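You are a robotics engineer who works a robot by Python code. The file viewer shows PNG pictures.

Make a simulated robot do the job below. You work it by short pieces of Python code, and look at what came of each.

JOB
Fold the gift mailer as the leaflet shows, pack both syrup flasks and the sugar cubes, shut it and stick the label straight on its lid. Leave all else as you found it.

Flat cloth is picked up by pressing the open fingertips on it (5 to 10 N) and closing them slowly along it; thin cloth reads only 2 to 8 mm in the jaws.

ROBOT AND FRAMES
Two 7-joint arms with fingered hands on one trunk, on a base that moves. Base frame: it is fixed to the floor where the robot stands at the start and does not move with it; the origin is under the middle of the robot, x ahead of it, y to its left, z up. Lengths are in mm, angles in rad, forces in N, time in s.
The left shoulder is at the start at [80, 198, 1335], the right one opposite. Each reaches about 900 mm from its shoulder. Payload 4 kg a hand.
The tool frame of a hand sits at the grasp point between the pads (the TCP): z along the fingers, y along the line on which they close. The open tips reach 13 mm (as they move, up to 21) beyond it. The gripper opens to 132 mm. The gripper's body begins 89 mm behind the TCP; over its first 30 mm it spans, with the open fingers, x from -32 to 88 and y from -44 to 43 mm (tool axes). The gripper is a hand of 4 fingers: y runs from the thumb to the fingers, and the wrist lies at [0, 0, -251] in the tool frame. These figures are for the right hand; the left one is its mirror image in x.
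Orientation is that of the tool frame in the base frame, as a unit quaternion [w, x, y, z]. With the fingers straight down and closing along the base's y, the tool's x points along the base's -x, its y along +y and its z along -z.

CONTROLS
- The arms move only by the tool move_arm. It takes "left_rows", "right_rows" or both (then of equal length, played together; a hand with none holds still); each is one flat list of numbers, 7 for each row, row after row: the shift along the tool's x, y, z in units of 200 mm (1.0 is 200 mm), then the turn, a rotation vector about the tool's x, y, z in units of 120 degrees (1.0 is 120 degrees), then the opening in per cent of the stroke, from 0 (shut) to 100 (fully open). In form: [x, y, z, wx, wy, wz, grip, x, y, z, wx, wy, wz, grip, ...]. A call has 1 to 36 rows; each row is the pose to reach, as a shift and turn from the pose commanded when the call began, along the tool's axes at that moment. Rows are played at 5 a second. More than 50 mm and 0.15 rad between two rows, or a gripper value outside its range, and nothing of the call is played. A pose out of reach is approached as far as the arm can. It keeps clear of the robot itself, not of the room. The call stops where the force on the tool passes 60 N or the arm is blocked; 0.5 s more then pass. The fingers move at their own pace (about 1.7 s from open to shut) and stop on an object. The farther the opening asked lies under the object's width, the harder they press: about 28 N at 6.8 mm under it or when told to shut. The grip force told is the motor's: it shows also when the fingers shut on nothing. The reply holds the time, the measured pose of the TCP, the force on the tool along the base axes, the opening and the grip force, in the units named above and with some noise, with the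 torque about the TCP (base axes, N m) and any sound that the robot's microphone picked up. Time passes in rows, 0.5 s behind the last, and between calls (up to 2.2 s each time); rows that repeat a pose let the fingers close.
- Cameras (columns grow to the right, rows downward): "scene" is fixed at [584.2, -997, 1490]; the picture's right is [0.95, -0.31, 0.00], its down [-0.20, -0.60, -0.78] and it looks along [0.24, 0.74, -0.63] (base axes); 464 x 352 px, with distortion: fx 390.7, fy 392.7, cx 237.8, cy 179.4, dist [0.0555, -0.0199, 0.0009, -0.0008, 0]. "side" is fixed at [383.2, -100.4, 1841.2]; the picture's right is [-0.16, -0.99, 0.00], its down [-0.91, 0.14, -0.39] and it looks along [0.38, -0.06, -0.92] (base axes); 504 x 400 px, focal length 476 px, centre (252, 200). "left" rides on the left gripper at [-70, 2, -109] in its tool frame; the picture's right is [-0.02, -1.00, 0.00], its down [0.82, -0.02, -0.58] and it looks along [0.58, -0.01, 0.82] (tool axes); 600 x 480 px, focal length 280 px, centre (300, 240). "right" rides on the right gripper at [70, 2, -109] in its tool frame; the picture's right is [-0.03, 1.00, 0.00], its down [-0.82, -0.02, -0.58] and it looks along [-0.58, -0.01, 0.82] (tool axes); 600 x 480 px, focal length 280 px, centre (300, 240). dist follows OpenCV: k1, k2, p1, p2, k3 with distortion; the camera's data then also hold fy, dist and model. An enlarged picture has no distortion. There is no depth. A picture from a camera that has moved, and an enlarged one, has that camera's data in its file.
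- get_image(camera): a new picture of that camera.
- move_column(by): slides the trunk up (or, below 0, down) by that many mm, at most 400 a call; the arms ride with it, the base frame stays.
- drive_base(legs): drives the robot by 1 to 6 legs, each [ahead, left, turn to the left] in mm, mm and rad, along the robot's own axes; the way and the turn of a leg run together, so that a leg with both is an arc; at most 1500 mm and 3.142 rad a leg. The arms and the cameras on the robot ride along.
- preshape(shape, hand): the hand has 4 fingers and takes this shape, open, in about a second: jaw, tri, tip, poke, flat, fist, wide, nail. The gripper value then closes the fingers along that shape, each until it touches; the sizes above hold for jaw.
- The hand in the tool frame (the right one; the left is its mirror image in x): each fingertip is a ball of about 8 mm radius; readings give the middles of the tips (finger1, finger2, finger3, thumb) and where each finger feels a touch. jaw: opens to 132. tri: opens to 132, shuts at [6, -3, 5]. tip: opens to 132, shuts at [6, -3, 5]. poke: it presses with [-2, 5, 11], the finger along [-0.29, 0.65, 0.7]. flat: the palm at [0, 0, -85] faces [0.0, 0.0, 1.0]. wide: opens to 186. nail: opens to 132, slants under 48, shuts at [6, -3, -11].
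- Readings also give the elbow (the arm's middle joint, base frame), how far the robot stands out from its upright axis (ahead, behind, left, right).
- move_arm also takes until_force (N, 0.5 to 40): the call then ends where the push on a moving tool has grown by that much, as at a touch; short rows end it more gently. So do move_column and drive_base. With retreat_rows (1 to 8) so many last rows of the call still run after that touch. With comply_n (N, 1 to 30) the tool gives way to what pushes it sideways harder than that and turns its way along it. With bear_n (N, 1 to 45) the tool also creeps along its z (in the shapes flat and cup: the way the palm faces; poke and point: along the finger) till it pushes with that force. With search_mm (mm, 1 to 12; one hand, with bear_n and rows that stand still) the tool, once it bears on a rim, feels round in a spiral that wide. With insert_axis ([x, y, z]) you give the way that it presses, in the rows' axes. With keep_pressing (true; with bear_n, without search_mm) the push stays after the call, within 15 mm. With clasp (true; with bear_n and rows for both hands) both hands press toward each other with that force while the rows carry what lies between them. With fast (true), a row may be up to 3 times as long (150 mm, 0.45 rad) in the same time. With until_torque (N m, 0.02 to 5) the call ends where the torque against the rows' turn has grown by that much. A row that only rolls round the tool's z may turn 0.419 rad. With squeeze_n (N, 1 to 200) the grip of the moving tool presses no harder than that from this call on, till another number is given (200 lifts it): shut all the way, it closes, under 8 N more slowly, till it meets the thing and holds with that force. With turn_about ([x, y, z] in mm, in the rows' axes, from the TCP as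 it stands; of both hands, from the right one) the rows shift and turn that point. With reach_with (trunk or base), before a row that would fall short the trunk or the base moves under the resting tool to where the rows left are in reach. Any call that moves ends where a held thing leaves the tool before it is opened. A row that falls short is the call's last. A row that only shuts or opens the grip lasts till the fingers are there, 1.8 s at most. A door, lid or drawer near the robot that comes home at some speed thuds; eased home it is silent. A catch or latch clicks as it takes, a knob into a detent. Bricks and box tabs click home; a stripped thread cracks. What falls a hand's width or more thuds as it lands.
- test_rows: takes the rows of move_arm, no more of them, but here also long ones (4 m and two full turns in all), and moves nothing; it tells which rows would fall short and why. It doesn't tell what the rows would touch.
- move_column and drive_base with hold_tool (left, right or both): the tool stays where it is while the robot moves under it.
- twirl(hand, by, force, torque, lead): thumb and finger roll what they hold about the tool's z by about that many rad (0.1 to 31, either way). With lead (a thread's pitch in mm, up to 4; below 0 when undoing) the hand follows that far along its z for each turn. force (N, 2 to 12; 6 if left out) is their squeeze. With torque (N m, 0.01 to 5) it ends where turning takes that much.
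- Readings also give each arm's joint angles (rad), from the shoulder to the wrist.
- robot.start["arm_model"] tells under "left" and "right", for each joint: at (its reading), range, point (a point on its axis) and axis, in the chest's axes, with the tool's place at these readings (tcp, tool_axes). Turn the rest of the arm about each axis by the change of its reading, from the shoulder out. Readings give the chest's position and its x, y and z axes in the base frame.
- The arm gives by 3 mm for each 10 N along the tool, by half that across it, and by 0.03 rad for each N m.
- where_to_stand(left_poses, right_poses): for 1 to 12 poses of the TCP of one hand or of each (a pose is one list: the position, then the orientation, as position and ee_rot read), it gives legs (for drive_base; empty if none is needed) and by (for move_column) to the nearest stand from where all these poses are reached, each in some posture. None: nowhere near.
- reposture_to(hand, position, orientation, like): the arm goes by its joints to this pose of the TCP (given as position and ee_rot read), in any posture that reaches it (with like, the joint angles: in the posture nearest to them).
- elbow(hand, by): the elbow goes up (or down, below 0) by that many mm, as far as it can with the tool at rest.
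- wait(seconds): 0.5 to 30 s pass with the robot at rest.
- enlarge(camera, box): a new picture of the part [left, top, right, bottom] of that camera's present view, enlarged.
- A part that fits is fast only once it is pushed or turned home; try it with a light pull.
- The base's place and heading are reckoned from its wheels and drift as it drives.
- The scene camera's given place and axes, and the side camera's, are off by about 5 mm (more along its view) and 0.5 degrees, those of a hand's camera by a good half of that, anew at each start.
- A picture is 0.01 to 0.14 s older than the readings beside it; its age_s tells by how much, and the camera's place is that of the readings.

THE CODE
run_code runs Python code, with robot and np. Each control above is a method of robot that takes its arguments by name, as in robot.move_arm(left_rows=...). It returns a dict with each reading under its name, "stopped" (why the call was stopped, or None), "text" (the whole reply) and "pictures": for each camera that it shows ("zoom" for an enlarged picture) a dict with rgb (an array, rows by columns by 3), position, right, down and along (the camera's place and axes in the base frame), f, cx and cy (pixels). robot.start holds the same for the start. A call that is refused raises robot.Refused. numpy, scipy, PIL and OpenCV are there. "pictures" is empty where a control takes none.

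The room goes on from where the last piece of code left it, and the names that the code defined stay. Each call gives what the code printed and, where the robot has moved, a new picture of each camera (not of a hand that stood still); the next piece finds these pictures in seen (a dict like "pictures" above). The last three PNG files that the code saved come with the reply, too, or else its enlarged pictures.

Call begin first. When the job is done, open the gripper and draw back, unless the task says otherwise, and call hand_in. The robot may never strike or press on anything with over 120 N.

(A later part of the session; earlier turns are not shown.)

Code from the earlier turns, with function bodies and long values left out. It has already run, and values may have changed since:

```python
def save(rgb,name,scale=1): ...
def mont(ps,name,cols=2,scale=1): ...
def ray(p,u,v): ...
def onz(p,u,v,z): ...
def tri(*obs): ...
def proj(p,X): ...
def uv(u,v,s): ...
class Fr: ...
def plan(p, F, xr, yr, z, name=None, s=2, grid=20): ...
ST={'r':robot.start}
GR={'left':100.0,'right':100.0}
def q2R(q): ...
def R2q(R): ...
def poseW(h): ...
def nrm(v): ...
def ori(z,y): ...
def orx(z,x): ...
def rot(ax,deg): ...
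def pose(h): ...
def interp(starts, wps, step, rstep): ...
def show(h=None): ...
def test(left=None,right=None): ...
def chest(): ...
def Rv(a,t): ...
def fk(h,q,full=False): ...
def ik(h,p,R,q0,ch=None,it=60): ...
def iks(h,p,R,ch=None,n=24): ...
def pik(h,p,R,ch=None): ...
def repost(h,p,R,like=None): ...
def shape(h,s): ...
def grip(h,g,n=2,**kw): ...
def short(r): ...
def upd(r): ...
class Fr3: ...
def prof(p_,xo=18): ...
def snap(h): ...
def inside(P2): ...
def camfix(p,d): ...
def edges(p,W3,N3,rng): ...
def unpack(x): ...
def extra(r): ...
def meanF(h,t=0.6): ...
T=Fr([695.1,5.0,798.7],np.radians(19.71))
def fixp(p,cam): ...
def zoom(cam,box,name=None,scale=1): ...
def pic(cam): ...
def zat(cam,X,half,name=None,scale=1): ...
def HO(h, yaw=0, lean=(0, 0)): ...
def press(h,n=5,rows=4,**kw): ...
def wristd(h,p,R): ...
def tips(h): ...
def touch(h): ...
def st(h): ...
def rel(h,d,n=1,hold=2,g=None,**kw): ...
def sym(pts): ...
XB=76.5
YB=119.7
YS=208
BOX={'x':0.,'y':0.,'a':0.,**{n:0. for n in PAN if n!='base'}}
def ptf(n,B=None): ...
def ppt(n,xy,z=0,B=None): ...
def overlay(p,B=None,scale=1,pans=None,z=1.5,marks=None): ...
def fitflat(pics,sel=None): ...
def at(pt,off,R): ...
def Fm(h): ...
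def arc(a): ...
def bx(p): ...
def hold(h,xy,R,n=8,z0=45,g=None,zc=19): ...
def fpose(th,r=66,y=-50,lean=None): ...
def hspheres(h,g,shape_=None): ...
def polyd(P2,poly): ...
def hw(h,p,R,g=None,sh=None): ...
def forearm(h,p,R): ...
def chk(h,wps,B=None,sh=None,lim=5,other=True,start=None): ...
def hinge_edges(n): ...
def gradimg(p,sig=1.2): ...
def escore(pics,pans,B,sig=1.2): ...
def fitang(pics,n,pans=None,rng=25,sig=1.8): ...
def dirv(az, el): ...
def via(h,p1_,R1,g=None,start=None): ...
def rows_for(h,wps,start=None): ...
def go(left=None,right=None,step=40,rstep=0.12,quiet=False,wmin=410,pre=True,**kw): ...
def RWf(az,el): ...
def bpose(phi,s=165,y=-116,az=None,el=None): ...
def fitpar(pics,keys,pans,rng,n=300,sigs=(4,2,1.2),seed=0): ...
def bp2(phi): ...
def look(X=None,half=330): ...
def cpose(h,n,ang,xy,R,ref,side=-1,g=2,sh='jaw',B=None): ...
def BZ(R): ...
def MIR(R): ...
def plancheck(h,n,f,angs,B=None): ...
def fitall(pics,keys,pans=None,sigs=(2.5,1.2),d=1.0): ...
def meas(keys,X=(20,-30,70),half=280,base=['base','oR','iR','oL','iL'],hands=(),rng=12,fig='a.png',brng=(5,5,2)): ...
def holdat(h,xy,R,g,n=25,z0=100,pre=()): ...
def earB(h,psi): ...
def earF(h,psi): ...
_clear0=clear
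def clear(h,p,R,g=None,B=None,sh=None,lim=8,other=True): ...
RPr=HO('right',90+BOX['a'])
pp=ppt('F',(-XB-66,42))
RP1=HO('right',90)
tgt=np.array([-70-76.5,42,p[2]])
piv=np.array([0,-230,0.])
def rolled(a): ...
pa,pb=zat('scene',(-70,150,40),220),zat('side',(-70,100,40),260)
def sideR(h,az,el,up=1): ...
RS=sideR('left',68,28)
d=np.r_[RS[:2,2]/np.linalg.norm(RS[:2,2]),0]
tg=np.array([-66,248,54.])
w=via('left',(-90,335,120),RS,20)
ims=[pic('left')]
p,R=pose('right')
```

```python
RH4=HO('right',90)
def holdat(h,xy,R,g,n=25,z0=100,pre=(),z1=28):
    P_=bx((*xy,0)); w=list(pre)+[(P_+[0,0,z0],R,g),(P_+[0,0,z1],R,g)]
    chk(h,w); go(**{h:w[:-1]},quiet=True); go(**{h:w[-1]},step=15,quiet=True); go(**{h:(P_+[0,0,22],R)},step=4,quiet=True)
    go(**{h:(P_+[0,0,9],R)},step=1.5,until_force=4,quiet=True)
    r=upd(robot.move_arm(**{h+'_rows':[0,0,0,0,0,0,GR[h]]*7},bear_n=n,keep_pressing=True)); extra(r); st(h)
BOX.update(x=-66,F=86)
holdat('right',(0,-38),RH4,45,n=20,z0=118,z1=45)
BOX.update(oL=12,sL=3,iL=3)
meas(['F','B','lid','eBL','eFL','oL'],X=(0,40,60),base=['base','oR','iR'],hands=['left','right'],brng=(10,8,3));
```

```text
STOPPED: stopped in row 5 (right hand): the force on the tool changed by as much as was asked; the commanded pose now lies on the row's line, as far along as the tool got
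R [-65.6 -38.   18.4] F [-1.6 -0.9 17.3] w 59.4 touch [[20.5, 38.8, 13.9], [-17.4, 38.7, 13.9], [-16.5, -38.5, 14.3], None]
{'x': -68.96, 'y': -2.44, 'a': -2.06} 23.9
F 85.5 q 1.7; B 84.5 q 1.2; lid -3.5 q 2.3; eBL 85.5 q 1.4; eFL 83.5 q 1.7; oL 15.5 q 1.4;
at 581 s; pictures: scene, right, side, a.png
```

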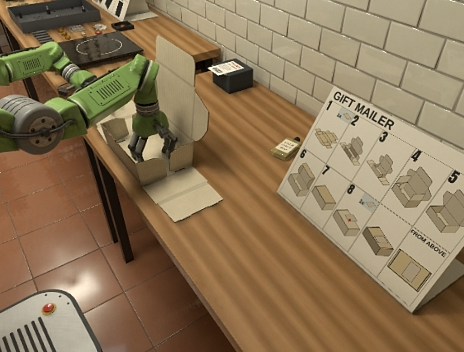

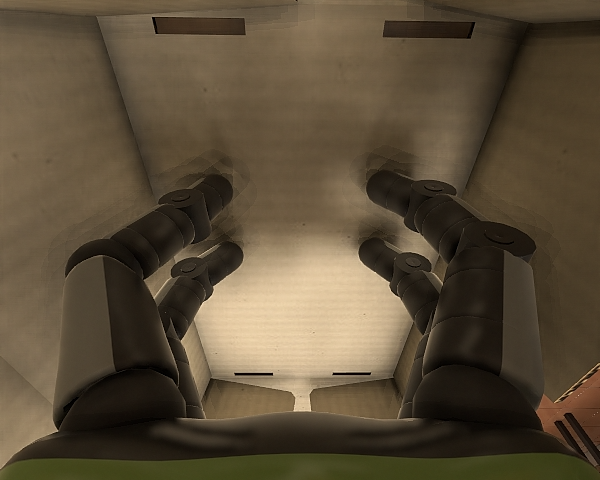

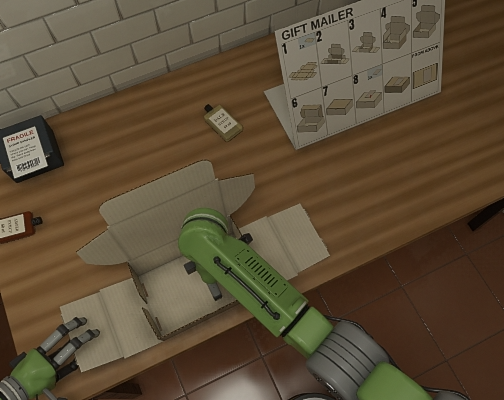

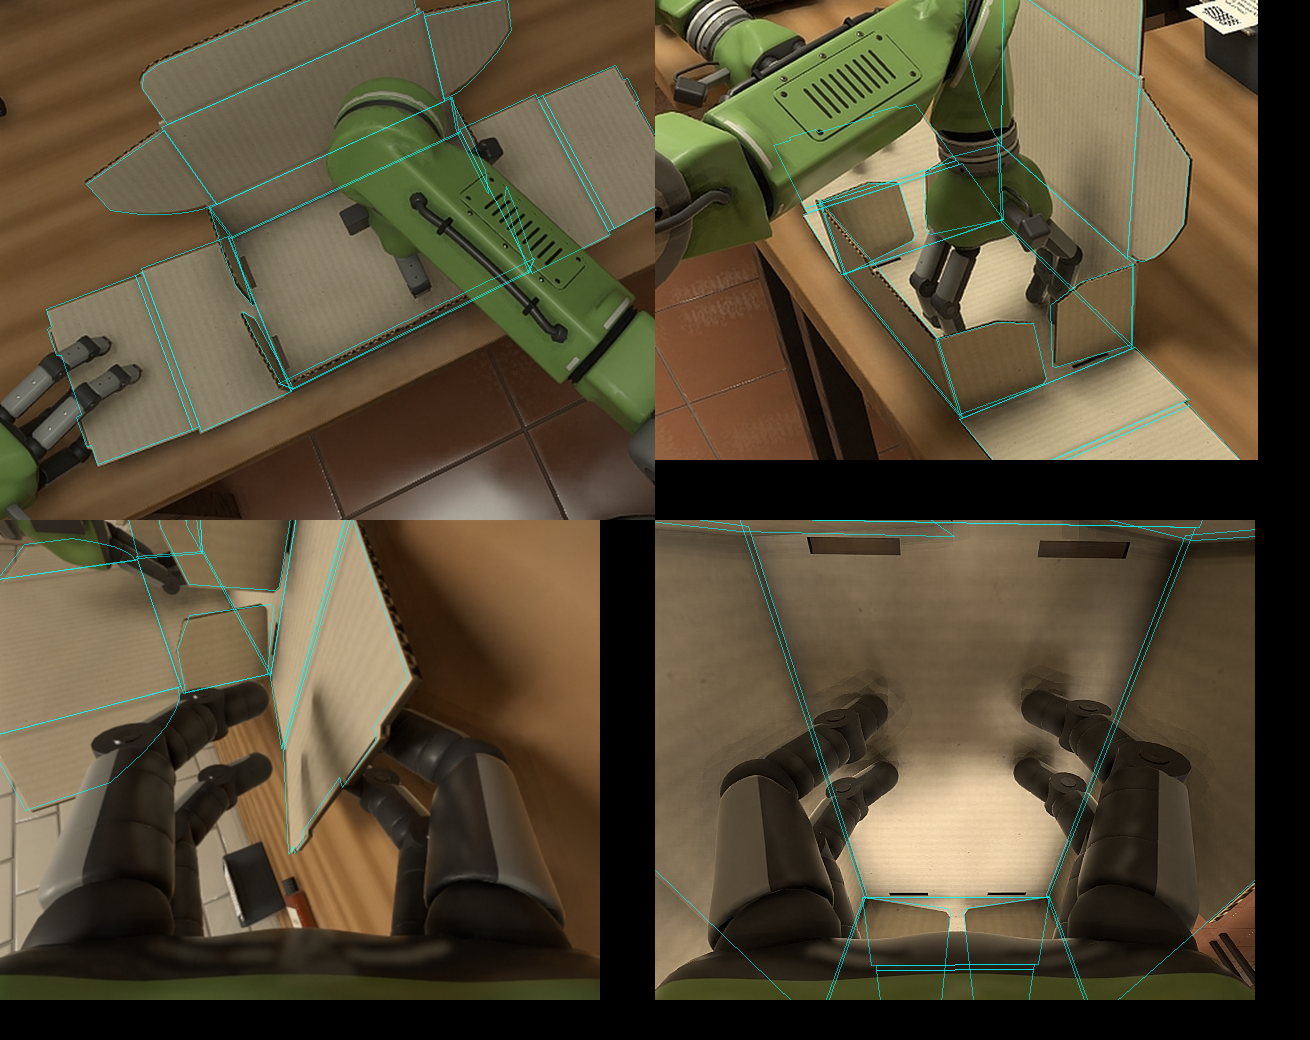

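```python
def s1(h,phi,r=138):
    s_=1 if h=='left' else -1; a=np.radians(phi)
    return bx((3,s_*(YB+r*np.cos(a)),1.6+r*np.sin(a))),sideR(h,np.interp(phi,[22,90],[68,78]),np.interp(phi,[22,90],[28,52])),20
q=ST['r']['left_joint angles']
for ph in (25,45,65,85,95):
    w=s1('left',ph); q,e,m=ik('left',w[0],w[1],q); print(ph,w[0],clear('left',*w,B=dict(BOX,oL=ph-8,sL=5,iL=5)),round(wristd('left',w[0],w[1])),np.round(q,1),round(e))
for seg in ((27,35,45),(55,65,75),(82,88,94)):
    go(left=[s1('left',a) for a in seg],step=12,quiet=True); print(seg[-1],meanF('left'),touch('left'))
BOX.update(oL=85,sL=6,iL=6)
meas(['oL','iL'],X=(0,80,70),half=220,base=['base','oR','iR'],hands=['left','right'],brng=(4,4,1));
```

```text
25 [-57.2 242.1  59.9] {'iL': (-2, 'dist-')} 588 [ 0.5  0.3  0.5  0.7  1.7 -2.1 -1.1] 0
45 [-58.2 214.6  99.2] {'iL': (-5, 'dist-')} 547 [ 0.5  0.1  0.8  0.7  1.7 -2.2 -0.9] 0
65 [-59.6 175.4 126.7] {'iL': (-7, 'dist-')} 515 [ 0.3 -0.   1.   0.7  1.6 -2.2 -0.8] 0
85 [-61.2 129.1 139.1] {'iL': (-9, 'dist-')} 495 [ 0.2 -0.1  1.1  0.7  1.5 -2.2 -0.7] 0
95 [-62.1 105.1 139.1] {'iL': (-8, 'dist-')} 491 [ 0.1 -0.1  1.1  0.7  1.4 -2.2 -0.6] 0
45 [-0.4  1.  -0.2] [None, None, None, [-20.2, -14.3, 6.9]]
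75 [-0.3  0.9 -0.7] [None, None, None, [-20.0, -15.4, 8.7]]
94 [0.6 3.1 0.9] [None, [22.0, 30.6, -12.8], None, [-20.9, -21.4, 11.9]]
{'x': -68.97, 'y': 0.24, 'a': -1.89} 14.9
oL 91.0 q 1.9; iL 6.5 q 1.6;
at 590 s; pictures: scene, left, side, a.png
```

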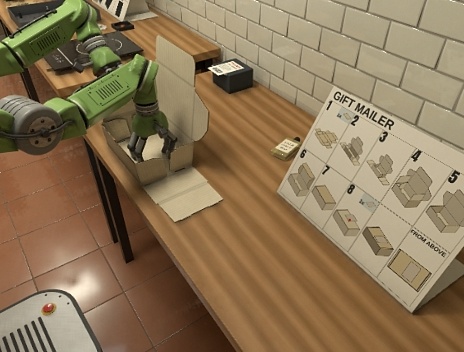

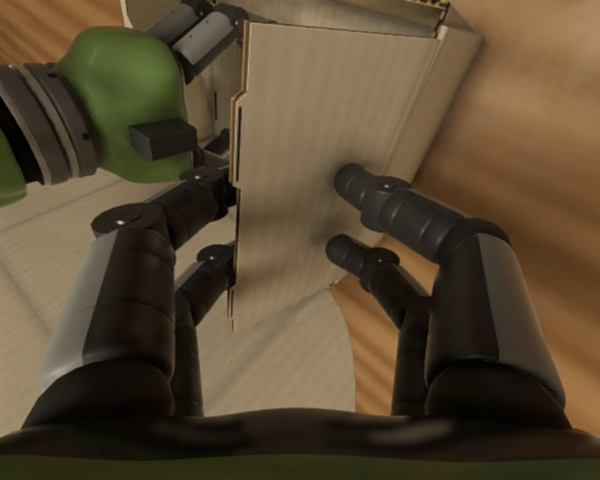

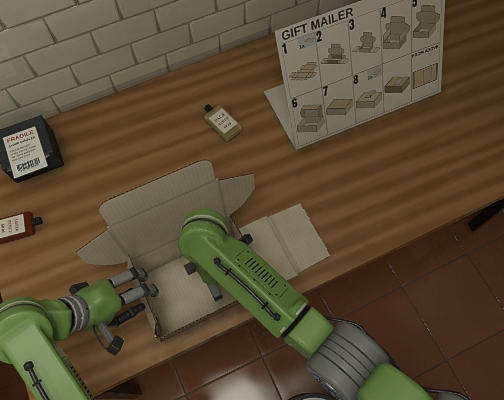

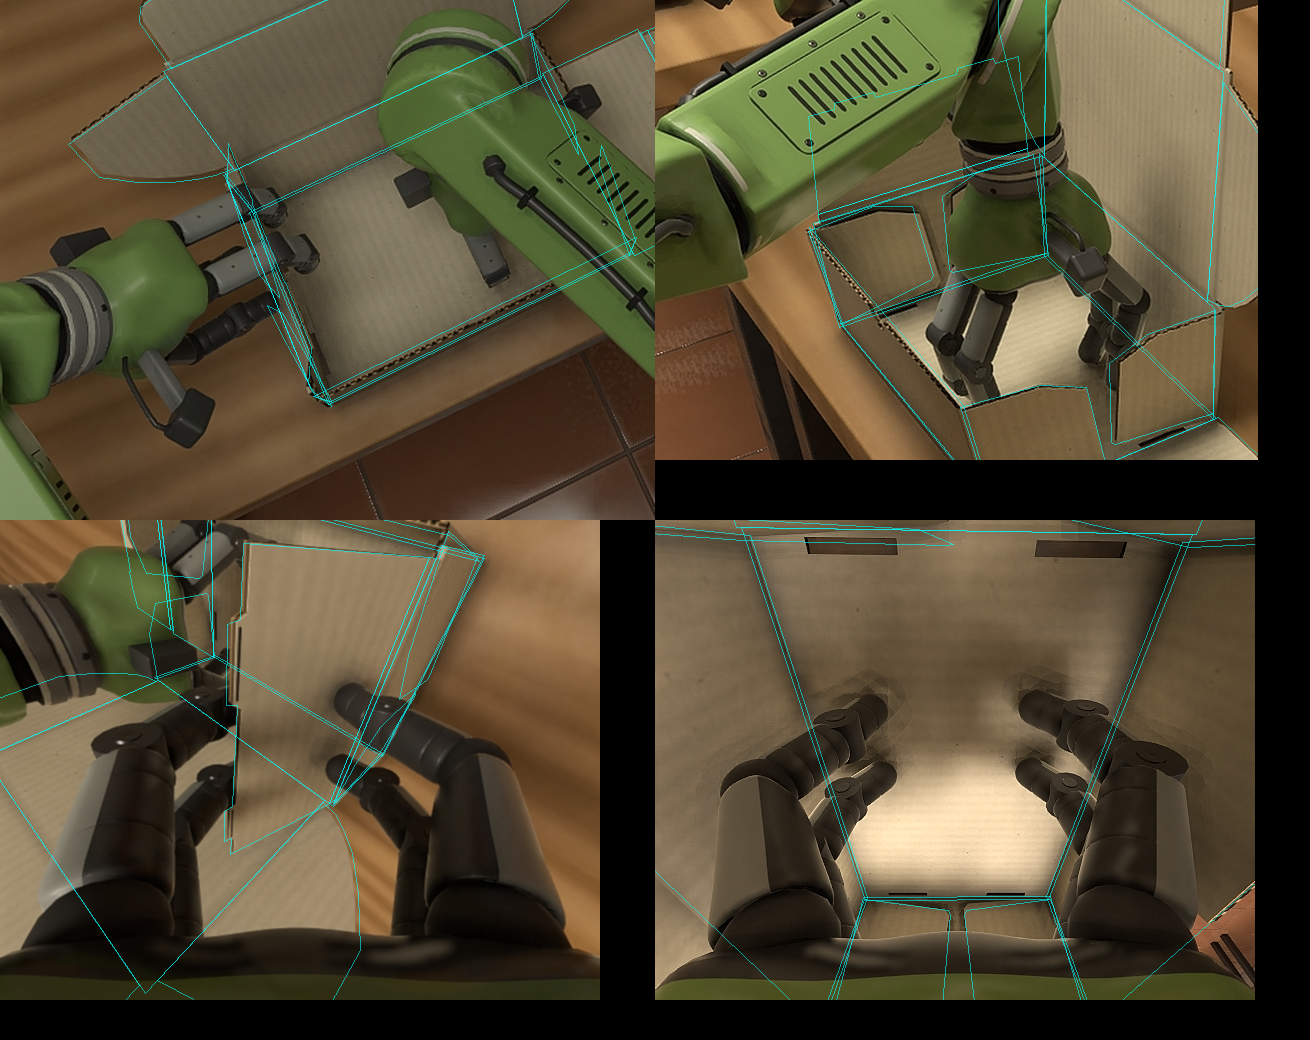

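```python
for a in (85,75,66,60):
    go(left=s1('left',a),step=12,quiet=True); print(a,meanF('left'),touch('left'))
w=s1('left',56,r=200); go(left=(w[0],sideR('left',70,35),24),step=15,quiet=True)
BOX.update(oL=55,sL=2,iL=2,y=-1.5)
meas(['oL','iL','oL','eBL','eFL'],X=(0,80,70),half=220,base=None,hands=['left','right'],rng=15);
def vpose(h,o,i,x=0,az=90):
    # o,i: (|y|,z) of the outer and inner ball centres, box frame
    s_=1 if h=='left' else -1; o=np.array(o,float);i=np.array(i,float); d=i-o; L=np.linalg.norm(d); el=np.degrees(np.arctan2(-d[0],d[1]))
    R=sideR(h,az,el); m=(o+i)/2
    return bx((x,s_*m[0],m[1]))-5*R[:,2],R,max(0,(L-16)/1.32)
def vB(h,b,o=90): c=h[0].upper(); return dict(BOX,**{'o'+c:o,'s'+c:b/2,'i'+c:b/2})
def vball(h,b,ro=None,ri=None,o=90,x=0,off=9.8):
    c=h[0].upper(); B=dict(vB(h,b,o),x=0,y=0,a=0); s_=1 if h=='left' else -1
    ro=np.interp(b,[30,180],[42,30]) if ro is None else ro; ri=np.interp(b,[30,180],[45,54]) if ri is None else ri
    po=ppt('o'+c,(0,s_*(YB+ro)),-off,B); pi=ppt('i'+c,(0,s_*(YS+ri)),-off,B)
    return vpose(h,(abs(po[1]),po[2]),(abs(pi[1]),pi[2]),x)
q=ST['r']['left_joint angles']
for b in (30,60,90,120,150,170,180):
    w=vball('left',b); q,e,m=ik('left',w[0],w[1],q); print(b,w[0],round(w[2]),clear('left',*w,B=vB('left',b)),round(wristd('left',w[0],w[1])),np.round(q,1),round(e))
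```

```text
85 [-0.1  0.9 -0.1] [None, None, None, [-20.0, -14.3, 10.1]]
75 [-0.2  0.8  0. ] None
66 [ 0.4  0.2 -0.2] None
60 [-0.1 -0.1 -0.1] None
oL 58.0 q 2.1; iL 1.5 q 2.2; oL 58.0 q 2.1; eBL 87.0 q 1.2; eFL 82.5 q 1.5; 
30 [-65.  120.   89.9] 59 {'eFL': (-6, 'dist-'), 'eBL': (-1, 'dist-'), 'oL': (0, 'dist-'), 'iL': (0, 'dist+')} 624 [ 0.3  0.5  0.2  0.6  2.1 -2.3 -1.1] 0
60 [-65.4 107.9  83.7] 59 {'eFL': (-6, 'dist-'), 'eBL': (-1, 'dist-'), 'oL': (0, 'dist-'), 'iL': (0, 'dist+')} 583 [ 0.3  0.3  0.5  0.7  1.8 -2.2 -1. ] 0
90 [-65.6 100.   72. ] 53 {'eFL': (-6, 'dist-'), 'eBL': (-1, 'dist-'), 'oL': (0, 'dist-'), 'iL': (0, 'dist+')} 553 [ 0.2  0.1  0.8  0.7  1.5 -2.2 -0.9] 0
120 [-65.7  98.4  57.7] 42 {'eFL': (-6, 'dist-'), 'eBL': (-1, 'dist-'), 'oL': (0, 'dist-'), 'iL': (0, 'dist+')} 534 [ 0.   0.1  0.9  0.7  1.2 -2.1 -0.9] 0
150 [-65.5 103.8  44.4] 27 {'eFL': (-6, 'dist-'), 'eBL': (-1, 'dist-'), 'oL': (0, 'dist-'), 'iL': (0, 'dist+')} 540 [-0.1  0.1  1.   0.7  0.9 -2.1 -0.8] 0
170 [-65.3 110.6  37.9] 14 {'eFL': (-6, 'dist-'), 'eBL': (-2, 'dist-'), 'oL': (0, 'dist-'), 'iL': (0, 'dist+')} 569 [-0.2  0.1  1.   0.6  0.7 -2.1 -0.7] 0
180 [-65.1 114.7  35.6] 7 {'eFL': (-7, 'dist-'), 'eBL': (-2, 'dist-'), 'oL': (-1, 'dist-'), 'iL': (-1, 'dist+'), 'other': (27, 'wrist', 'wrist')} 586 [-0.2  0.1  0.9  0.6  0.6 -2.1 -0.7] 0
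at 597 s; pictures: scene, left, side, a.png
```

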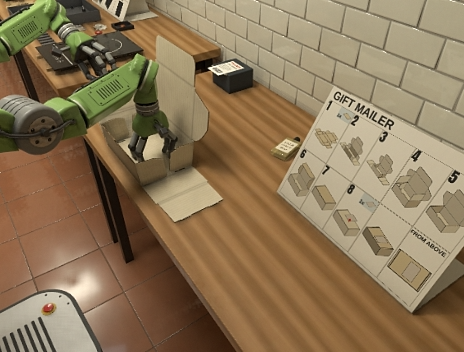

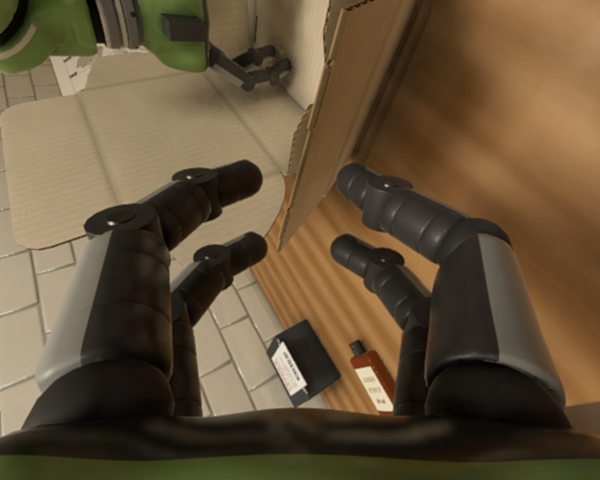

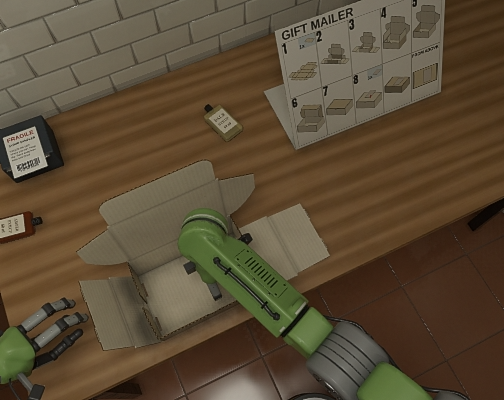

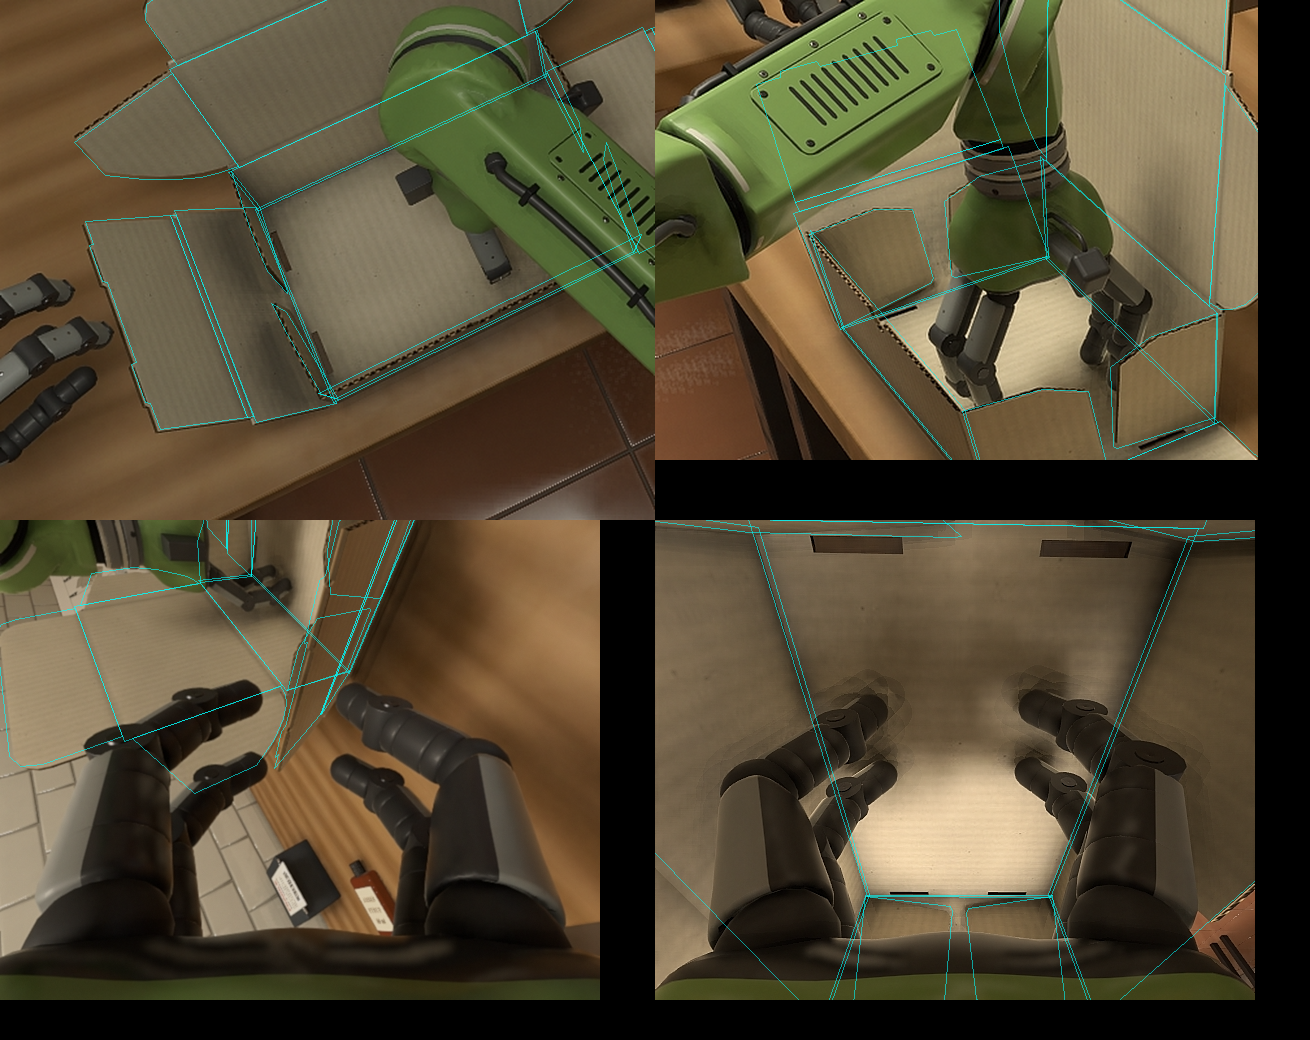

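```python
BOX.update(y=-0.5)
def s2(h,o,r=None):
    c=h[0].upper(); s_=1 if h=='left' else -1; R=sideR(h,np.interp(o,[55,85],[74,90]),15); r=np.interp(o,[55,80,90],[92,108,126]) if r is None else r
    return cpose(h,'i'+c,BOX['i'+c]*0+3,(0,s_*(YB+r)),R,(0,6,5),B=dict(BOX,**{'o'+c:o,'s'+c:3}))
def rollprep(h):
    s_=1 if h=='left' else -1; p0,R0,_=s2(h,BOX['o'+h[0].upper()]-2); p,R=pose(h)
    w=[(p+[-10,s_*40,-5],R,2),(p0+[-15,s_*65,35],R0,2),(p0+[-8,s_*30,0],R0,2),(p0,R0,2)]
    print(p0); ok=chk(h,w,lim=1)
    return w
w=rollprep('left')
q=ST['r']['left_joint angles']
for o in (58,70,80,90):
    x_=s2('left',o); q,e,m=ik('left',x_[0],x_[1],q); print(o,x_[0],clear('left',*x_,B=dict(BOX,oL=o,sL=3,iL=3)),round(wristd('left',x_[0],x_[1])),np.round(q,1),round(e))
go(left=w,step=25)
for seg in ((62,68,74),(80,85,90)):
    go(left=[s2('left',a) for a in seg],step=8,quiet=True); print(seg[-1],meanF('left'),touch('left'))
el=np.radians(15); u=np.array([np.sin(el),-np.cos(el)]); up=np.array([119.,130.])
w=[vpose('left',up+u*L,up) for L in (19,40,60,80,93)]
go(left=w,step=6,quiet=True); print(meanF('left'),touch('left'))
go(left=vball('left',30),step=4); print(meanF('left'),touch('left'))
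BOX.update(oL=90,sL=15,iL=15)
meas(['oL','iL'],X=(0,90,70),half=170,base=None,hands=['left','right'],rng=12);
```

```text
[-64.2 194.3  64.8]
58 [-64.2 191.6  68.7] {'sL': (5, 'dist+'), 'iL': (0, 'mid+')} 617 [ 0.5  0.4  0.2  0.6  2.  -2.2 -1.1] 0
70 [-64.2 171.5  89.8] {'sL': (8, 'dist+'), 'iL': (0, 'mid+')} 618 [ 0.4  0.5  0.2  0.6  2.1 -2.3 -1.1] 0
80 [-64.2 153.  103. ] {'sL': (6, 'dist-'), 'iL': (0, 'dist+')} 621 [ 0.4  0.5  0.2  0.6  2.1 -2.4 -1. ] 0
90 [-64.6 131.2 123.9] {'iL': (0, 'dist+')} 611 [ 0.3  0.5  0.4  0.6  2.2 -2.4 -0.9] 0
L [-62.9 191.8  64.1] z [0.23, -0.94, -0.26] y [0.06, -0.25, 0.97] F [-0.1  0.   0.7] w 3.9 gf 0.0 q [0.5, 0.36, 0.44, 0.44, 1.97, -2.14, -1.24]
74 [-0.   0.1 -0.1] [[-22.4, 8.9, 14.1], None, None, None]
90 [ 0.   1.  -0.2] [[-19.4, 8.9, 15.2], None, None, None]
[0.1 1.6 0.8] [None, [18.1, 49.1, 13.9], None, None]
L [-67.7 122.   89.9] z [-0.03, -0.96, -0.27] y [-0.01, -0.27, 0.96] F [-0.5  2.3  0.5] w 76.8 gf 0.1 q [0.33, 0.48, 0.42, 0.35, 2.01, -2.29, -1.17]
[-0.   1.7  0.2] [[-19.9, 48.6, 14.3], None, None, None]
oL 90.0 q 1.6; iL 15.0 q 1.9;
at 609 s; pictures: scene, left, side, a.png
```

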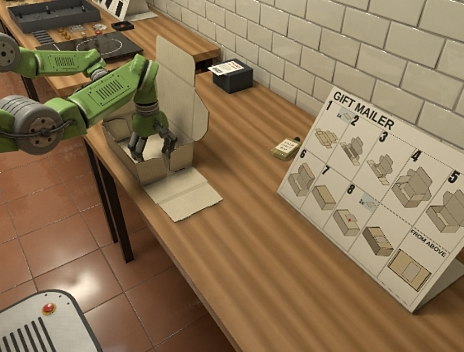

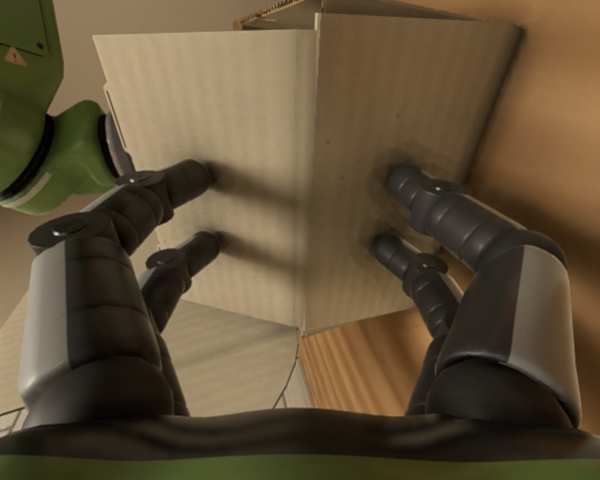

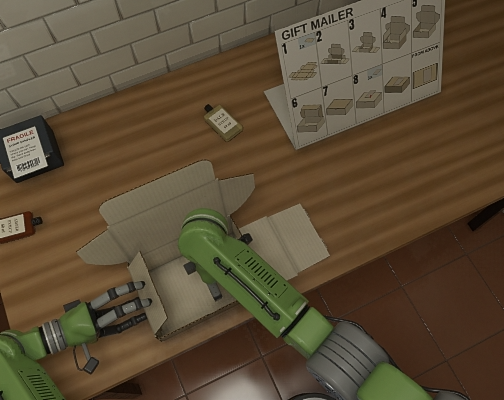

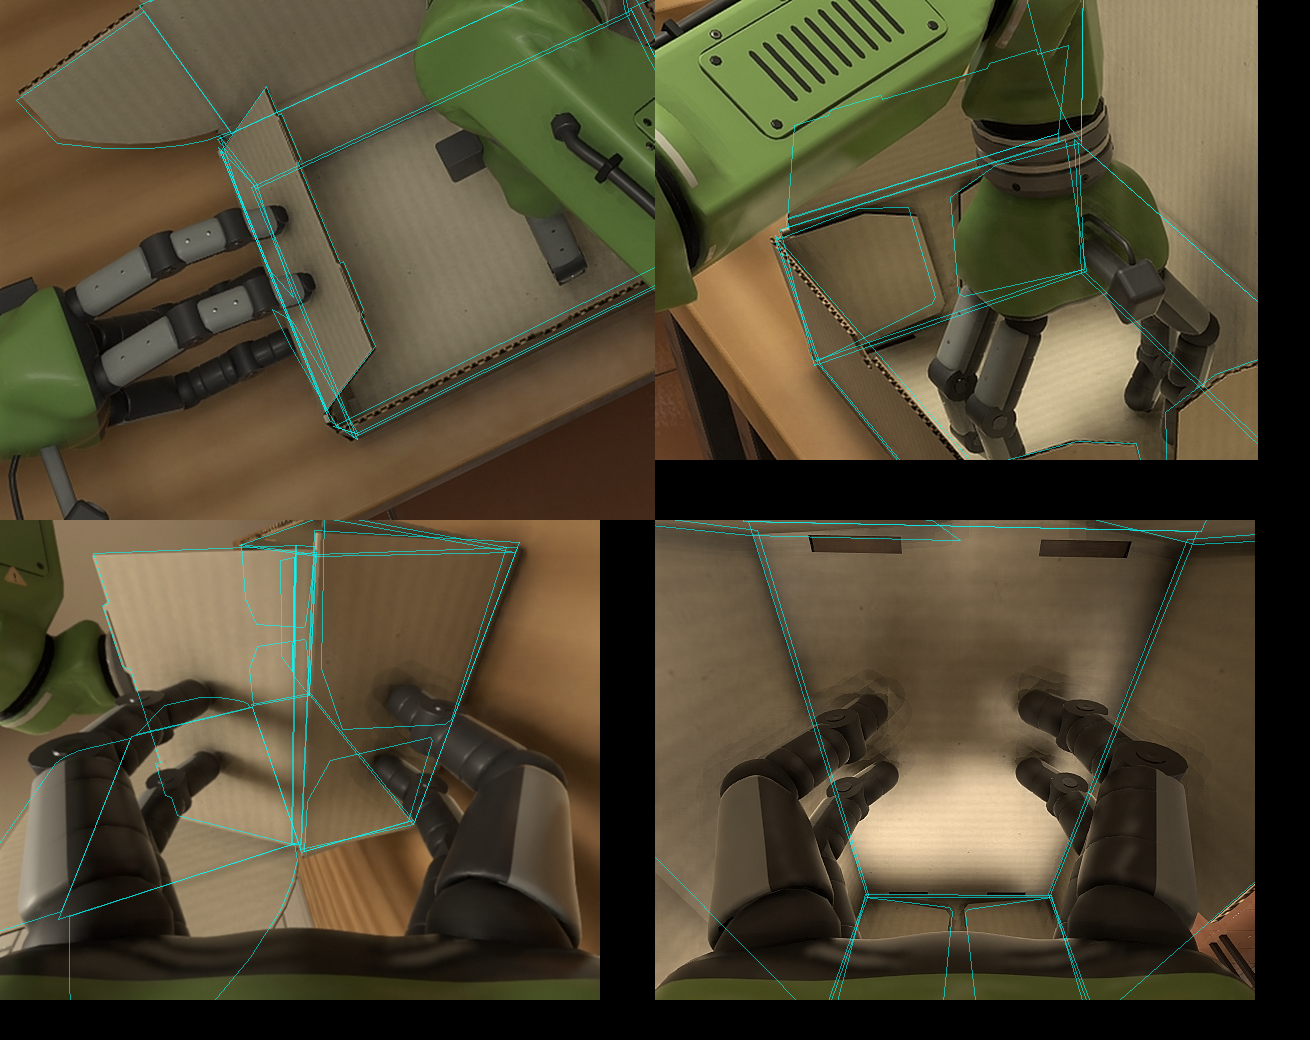

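```python
for seg in ((40,50,60),(70,80,90),(100,110,120),(130,140)):
    go(left=[vball('left',b) for b in seg],step=5,rstep=0.05,quiet=True); print(seg[-1],meanF('left'),ST['r']['left_width'],ST['r']['left_grip_force'],touch('left'))
BOX.update(sL=70,iL=70)
meas(['iL'],X=(0,90,50),half=150,base=None,hands=['left','right'],rng=15);
```

```text
60 [-0.2  1.8  1.6] 78.1 0.1 [[-19.3, 48.4, 12.4], None, None, None]
90 [0.1 1.6 2.8] 69.7 0.0 [[-18.4, 40.2, 9.2], [18.6, 38.6, 10.0], [17.8, -37.8, 10.2], None]
120 [ 0.4 -0.   2.3] 57.4 0.1 [[-17.9, 32.1, 9.5], [18.4, 31.0, 8.9], None, None]
140 [2.3 1.5 2.2] 38.1 5.1 [[-18.3, 16.1, 4.9], [17.6, 16.5, 4.8], [17.8, -18.9, 5.3], [-18.1, -18.9, 5.7]]
iL 81.0 q 1.7;
at 618 s; pictures: scene, left, side, a.png
```

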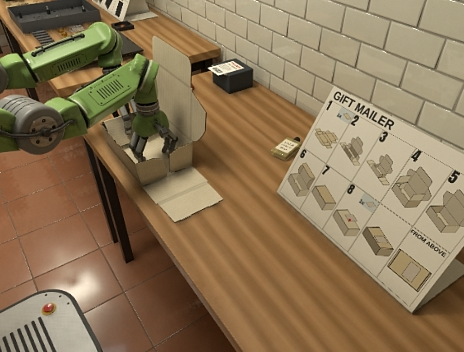

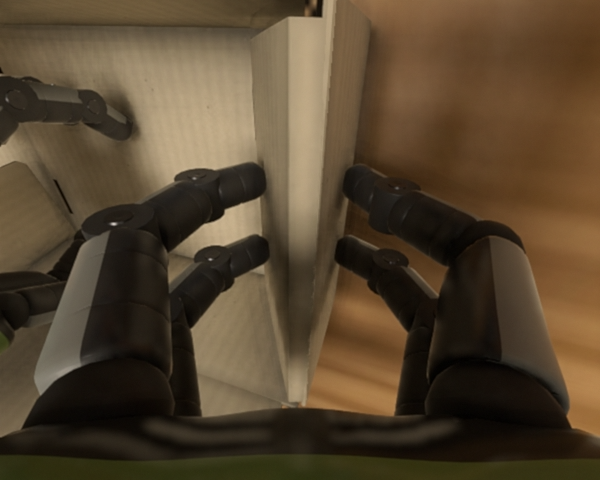

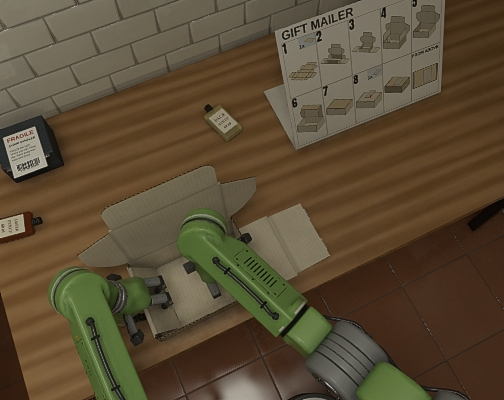

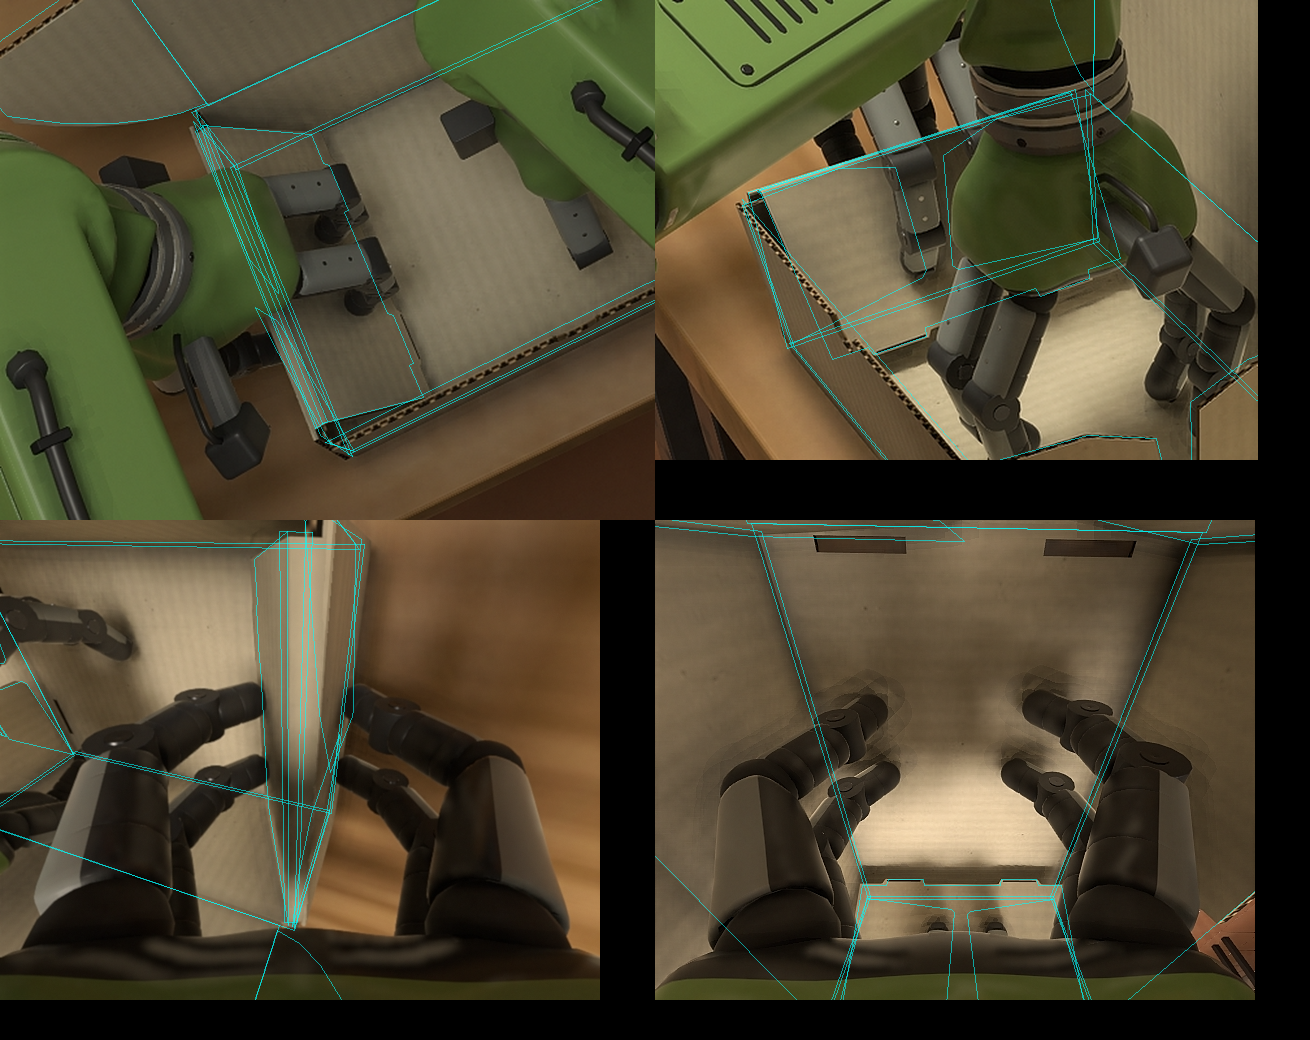

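```python
for seg in ((150,157),(164,170),(175,180)):
    r=go(left=[vball('left',b,x=2) for b in seg],step=3,rstep=0.04,quiet=True,squeeze_n=22); print(seg[-1],meanF('left'),ST['r']['left_width'],ST['r']['left_grip_force'],touch('left'))
r=grip('left',0,4,squeeze_n=22); print(r['left_width'],r['left_grip_force'],Fm('left'))
BOX.update(sL=90,iL=90)
mont([zoom('right',[190,320,410,440]),pic('left'),zat('scene',bx((0,110,40)),110),zat('side',bx((0,110,40)),110)],'a.png',2)
```

```text
157 [-0.3  4.8  1. ] 28.0 8.2 [[-18.1, 1.5, 0.0], [18.2, 1.2, 0.0], [18.5, -12.8, 2.9], [-18.8, -13.1, 4.1]]
170 [-1.6  6.   2. ] 19.1 1.5 [None, None, [17.9, -10.9, 4.7], [-18.7, -12.7, 4.9]]
180 [-2.3 -0.   3.5] 18.5 22.0 [[-17.9, 0.1, 1.5], [18.2, 0.6, 1.9], [18.2, -8.7, 2.6], [-18.8, -8.8, 2.5]]
18.5 22.0 [-2.5  0.1  3.4]
at 626 s; pictures: scene, left, side, a.png
```

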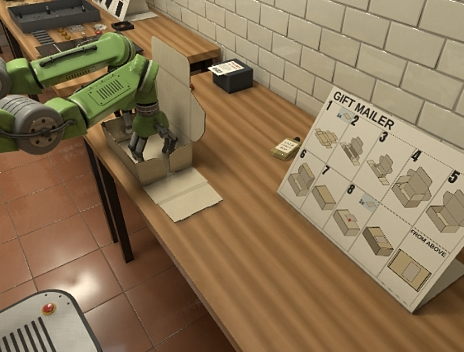

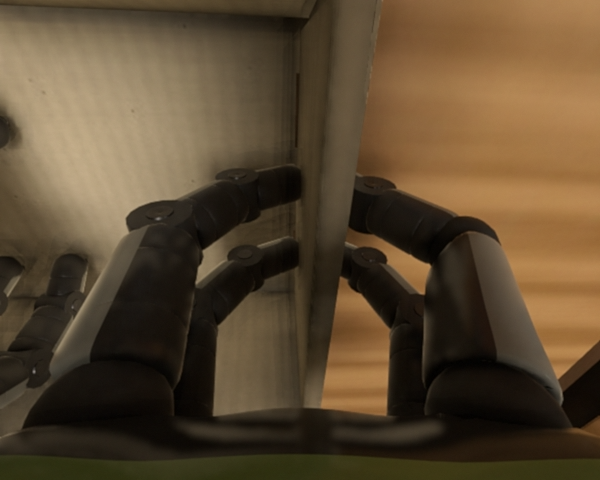

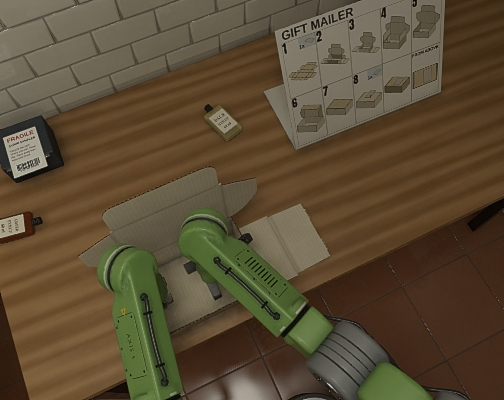

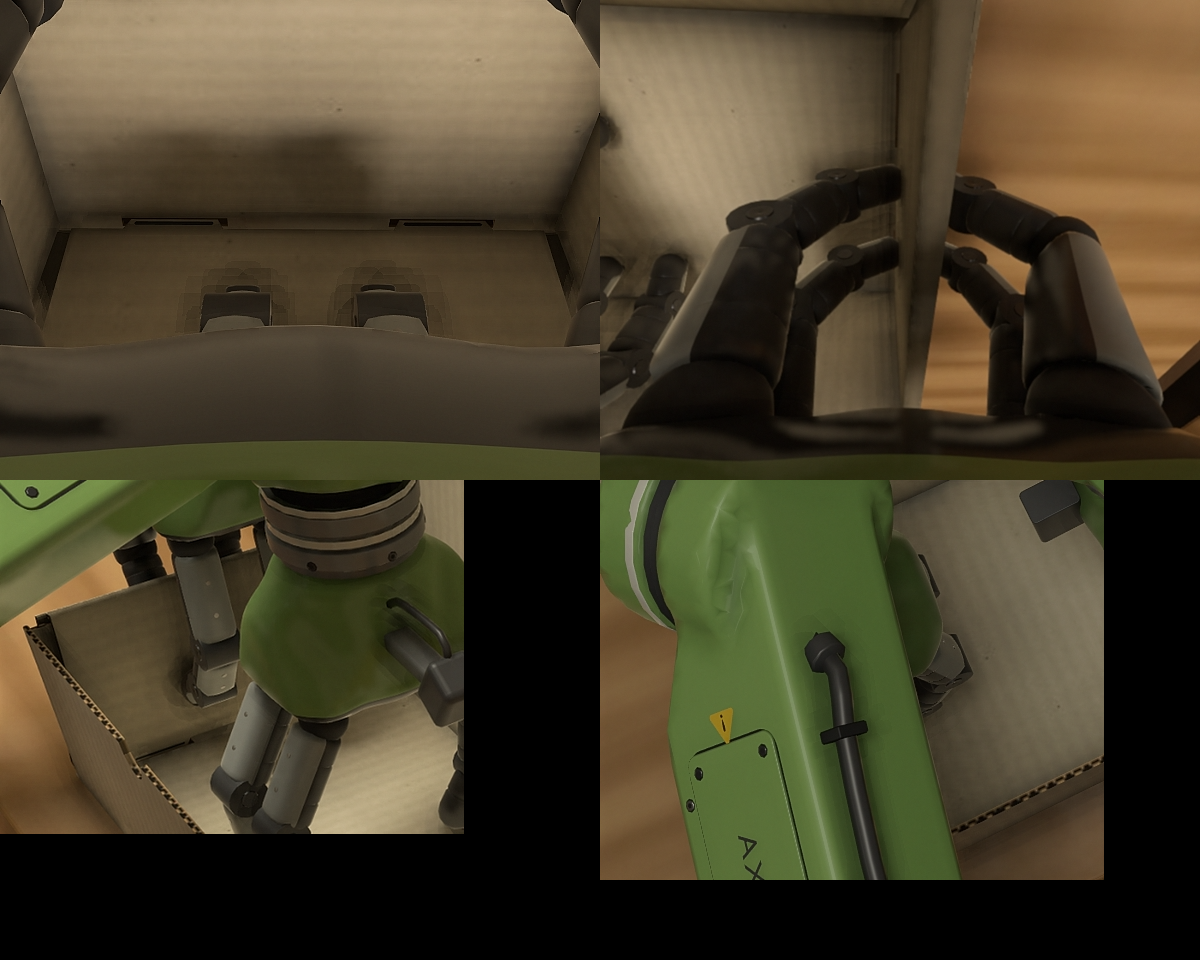

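```python
print(r['text'][-400:]); show('left')
ims=[overlay(pic('left'))]
for g in (14,22,32):
    r=grip('left',g,3); print(r['left_width'],r['left_grip_force'],Fm('left'),touch('left'))
ims+=[overlay(pic('left')),zoom('right',[190,320,410,440]),overlay(zat('scene',bx((0,110,40)),110))]
mont(ims,'a.png',2)
```

```text
2, 0.674, -2.019, -2.136]
right_elbow: [408.6, -245.0, 1083.4]
left joints allow a turn about the tool's z of: [2.443, -3.84]
trunk travel left (down, up): [-724.0, 116.0]
robot x, y, heading: [115.1, -207.9, 0.353]
stands out: [623.0, 275.0, 279.0, 283.0]
chest position: [116.4, -209.7, 1313.9]
chest axes: [[0.9378, 0.3472, 0.0], [-0.3472, 0.9378, -0.0003], [-0.0001, 0.0003, 1.0]]
stops so far: 6
L [-64.9 111.8  36.6] z [0.01, 0.06, -1.0] y [-0.03, -1.0, -0.06] F [-2.3 -0.3  3.4] w 18.5 gf 22.0 q [-0.21, 0.13, 0.77, 0.83, 0.69, -2.16, -0.66]
18.1 0.0 [-1.3 -0.5  2. ] [[-18.3, -0.6, 2.6], [17.9, -0.3, 1.5], [17.8, -8.5, 4.5], [-18.1, -8.6, 3.2]]
29.7 0.1 [-0.4 -0.   0.6] None
43.3 0.1 [ 0.2 -0.2  0.1] None
at 630 s; pictures: scene, left, side, a.png
```

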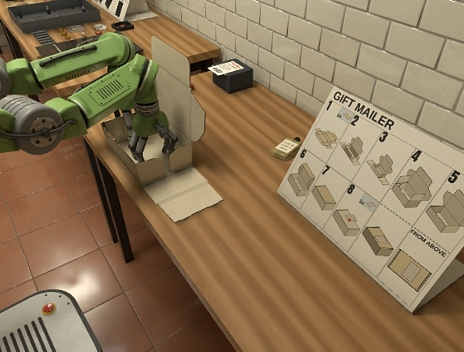

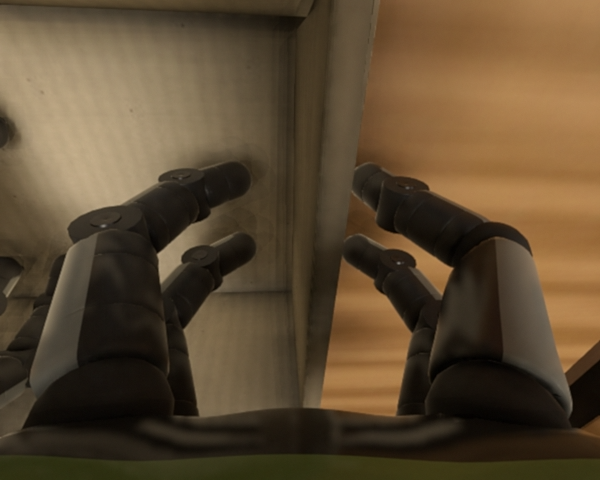

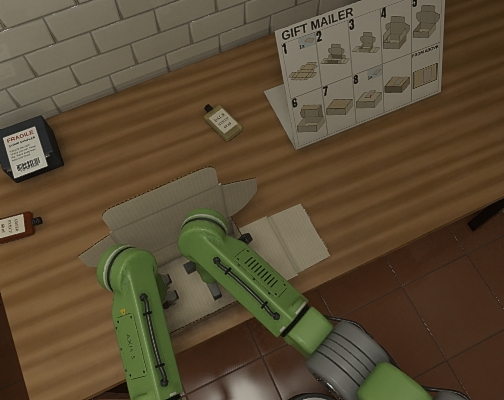

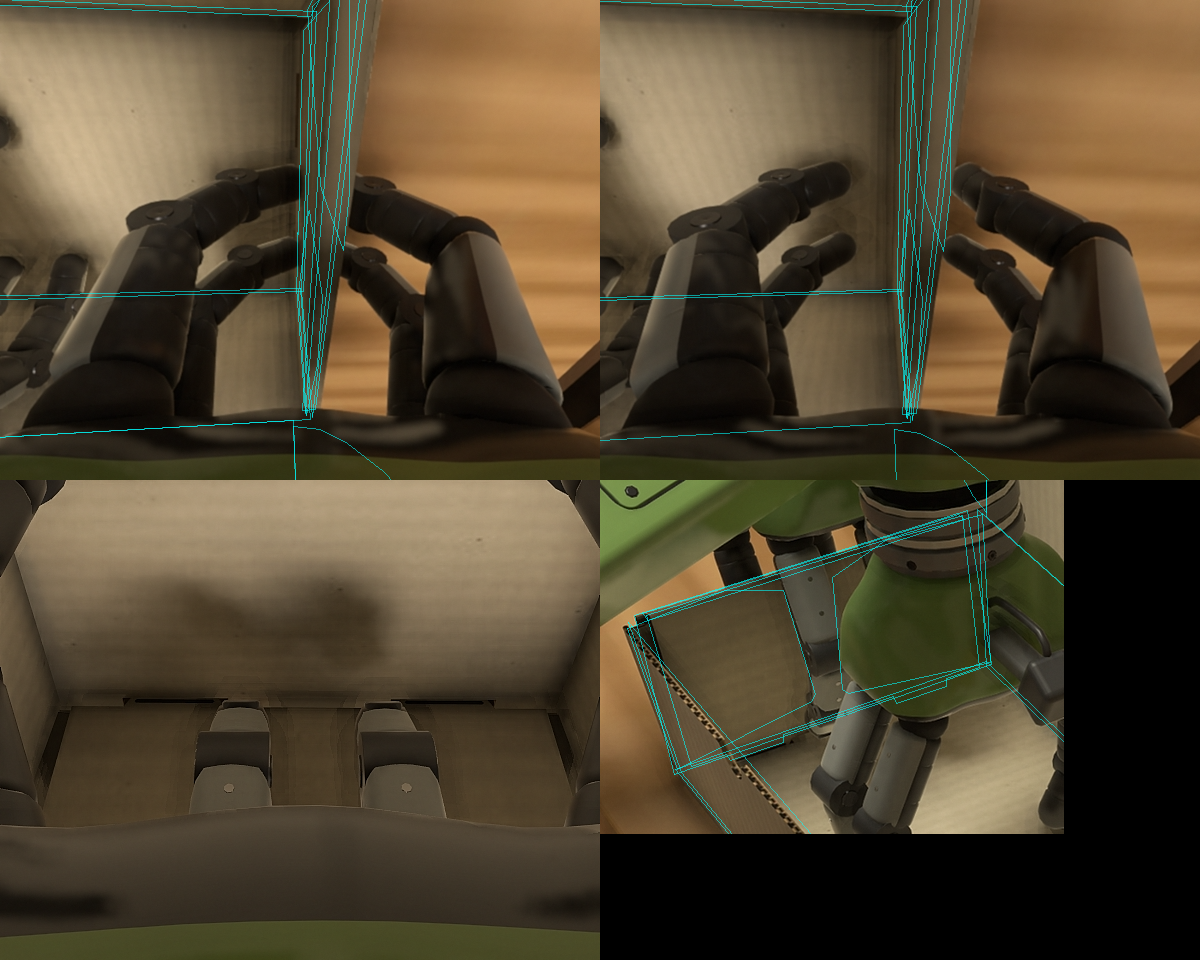

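```python
def upd(r):
    if 'left_position' in r or 'right_position' in r: ST['r']=r
    for l in r['text'].split('\n'):
        if any(k_ in l.lower() for k_ in('sound','click','heard','thud','microph','crack')): print('  SOUND:',l)
    return r
pL,RL_=pose('left'); pR,RR_=pose('right')
go(left=(pL+[0,4,85],RL_,32),step=15,quiet=True)
go(right=[(pR+[0,0,12],RR_,40),(pR+[0,0,105],RR_,30)],step=15,quiet=True)
go(left=(pL+[-20,110,90],RL_,28),right=(pR+[-20,-230,110],RR_,20),quiet=True)
BOX.update(eBL=90,eFL=90,oL=90,sL=90,iL=90)
meas(['F','B','lid','eBR','eFR'],X=(0,0,60),half=230,base=['base','oR','iR','oL']);
mont([zat('scene',bx((0,110,40)),110),zat('side',bx((0,100,40)),110)],'b.png',2,1.3)
```

```text
{'x': -66.61, 'y': -2.3, 'a': -3.09} 31.4
F 84.0 q 1.9; B 84.0 q 1.1; lid 2.5 q 3.1; eBR 90.0 q 1.2; eFR 84.0 q 1.5;
at 636 s; pictures: scene, right, left, side, a.png, b.png
```

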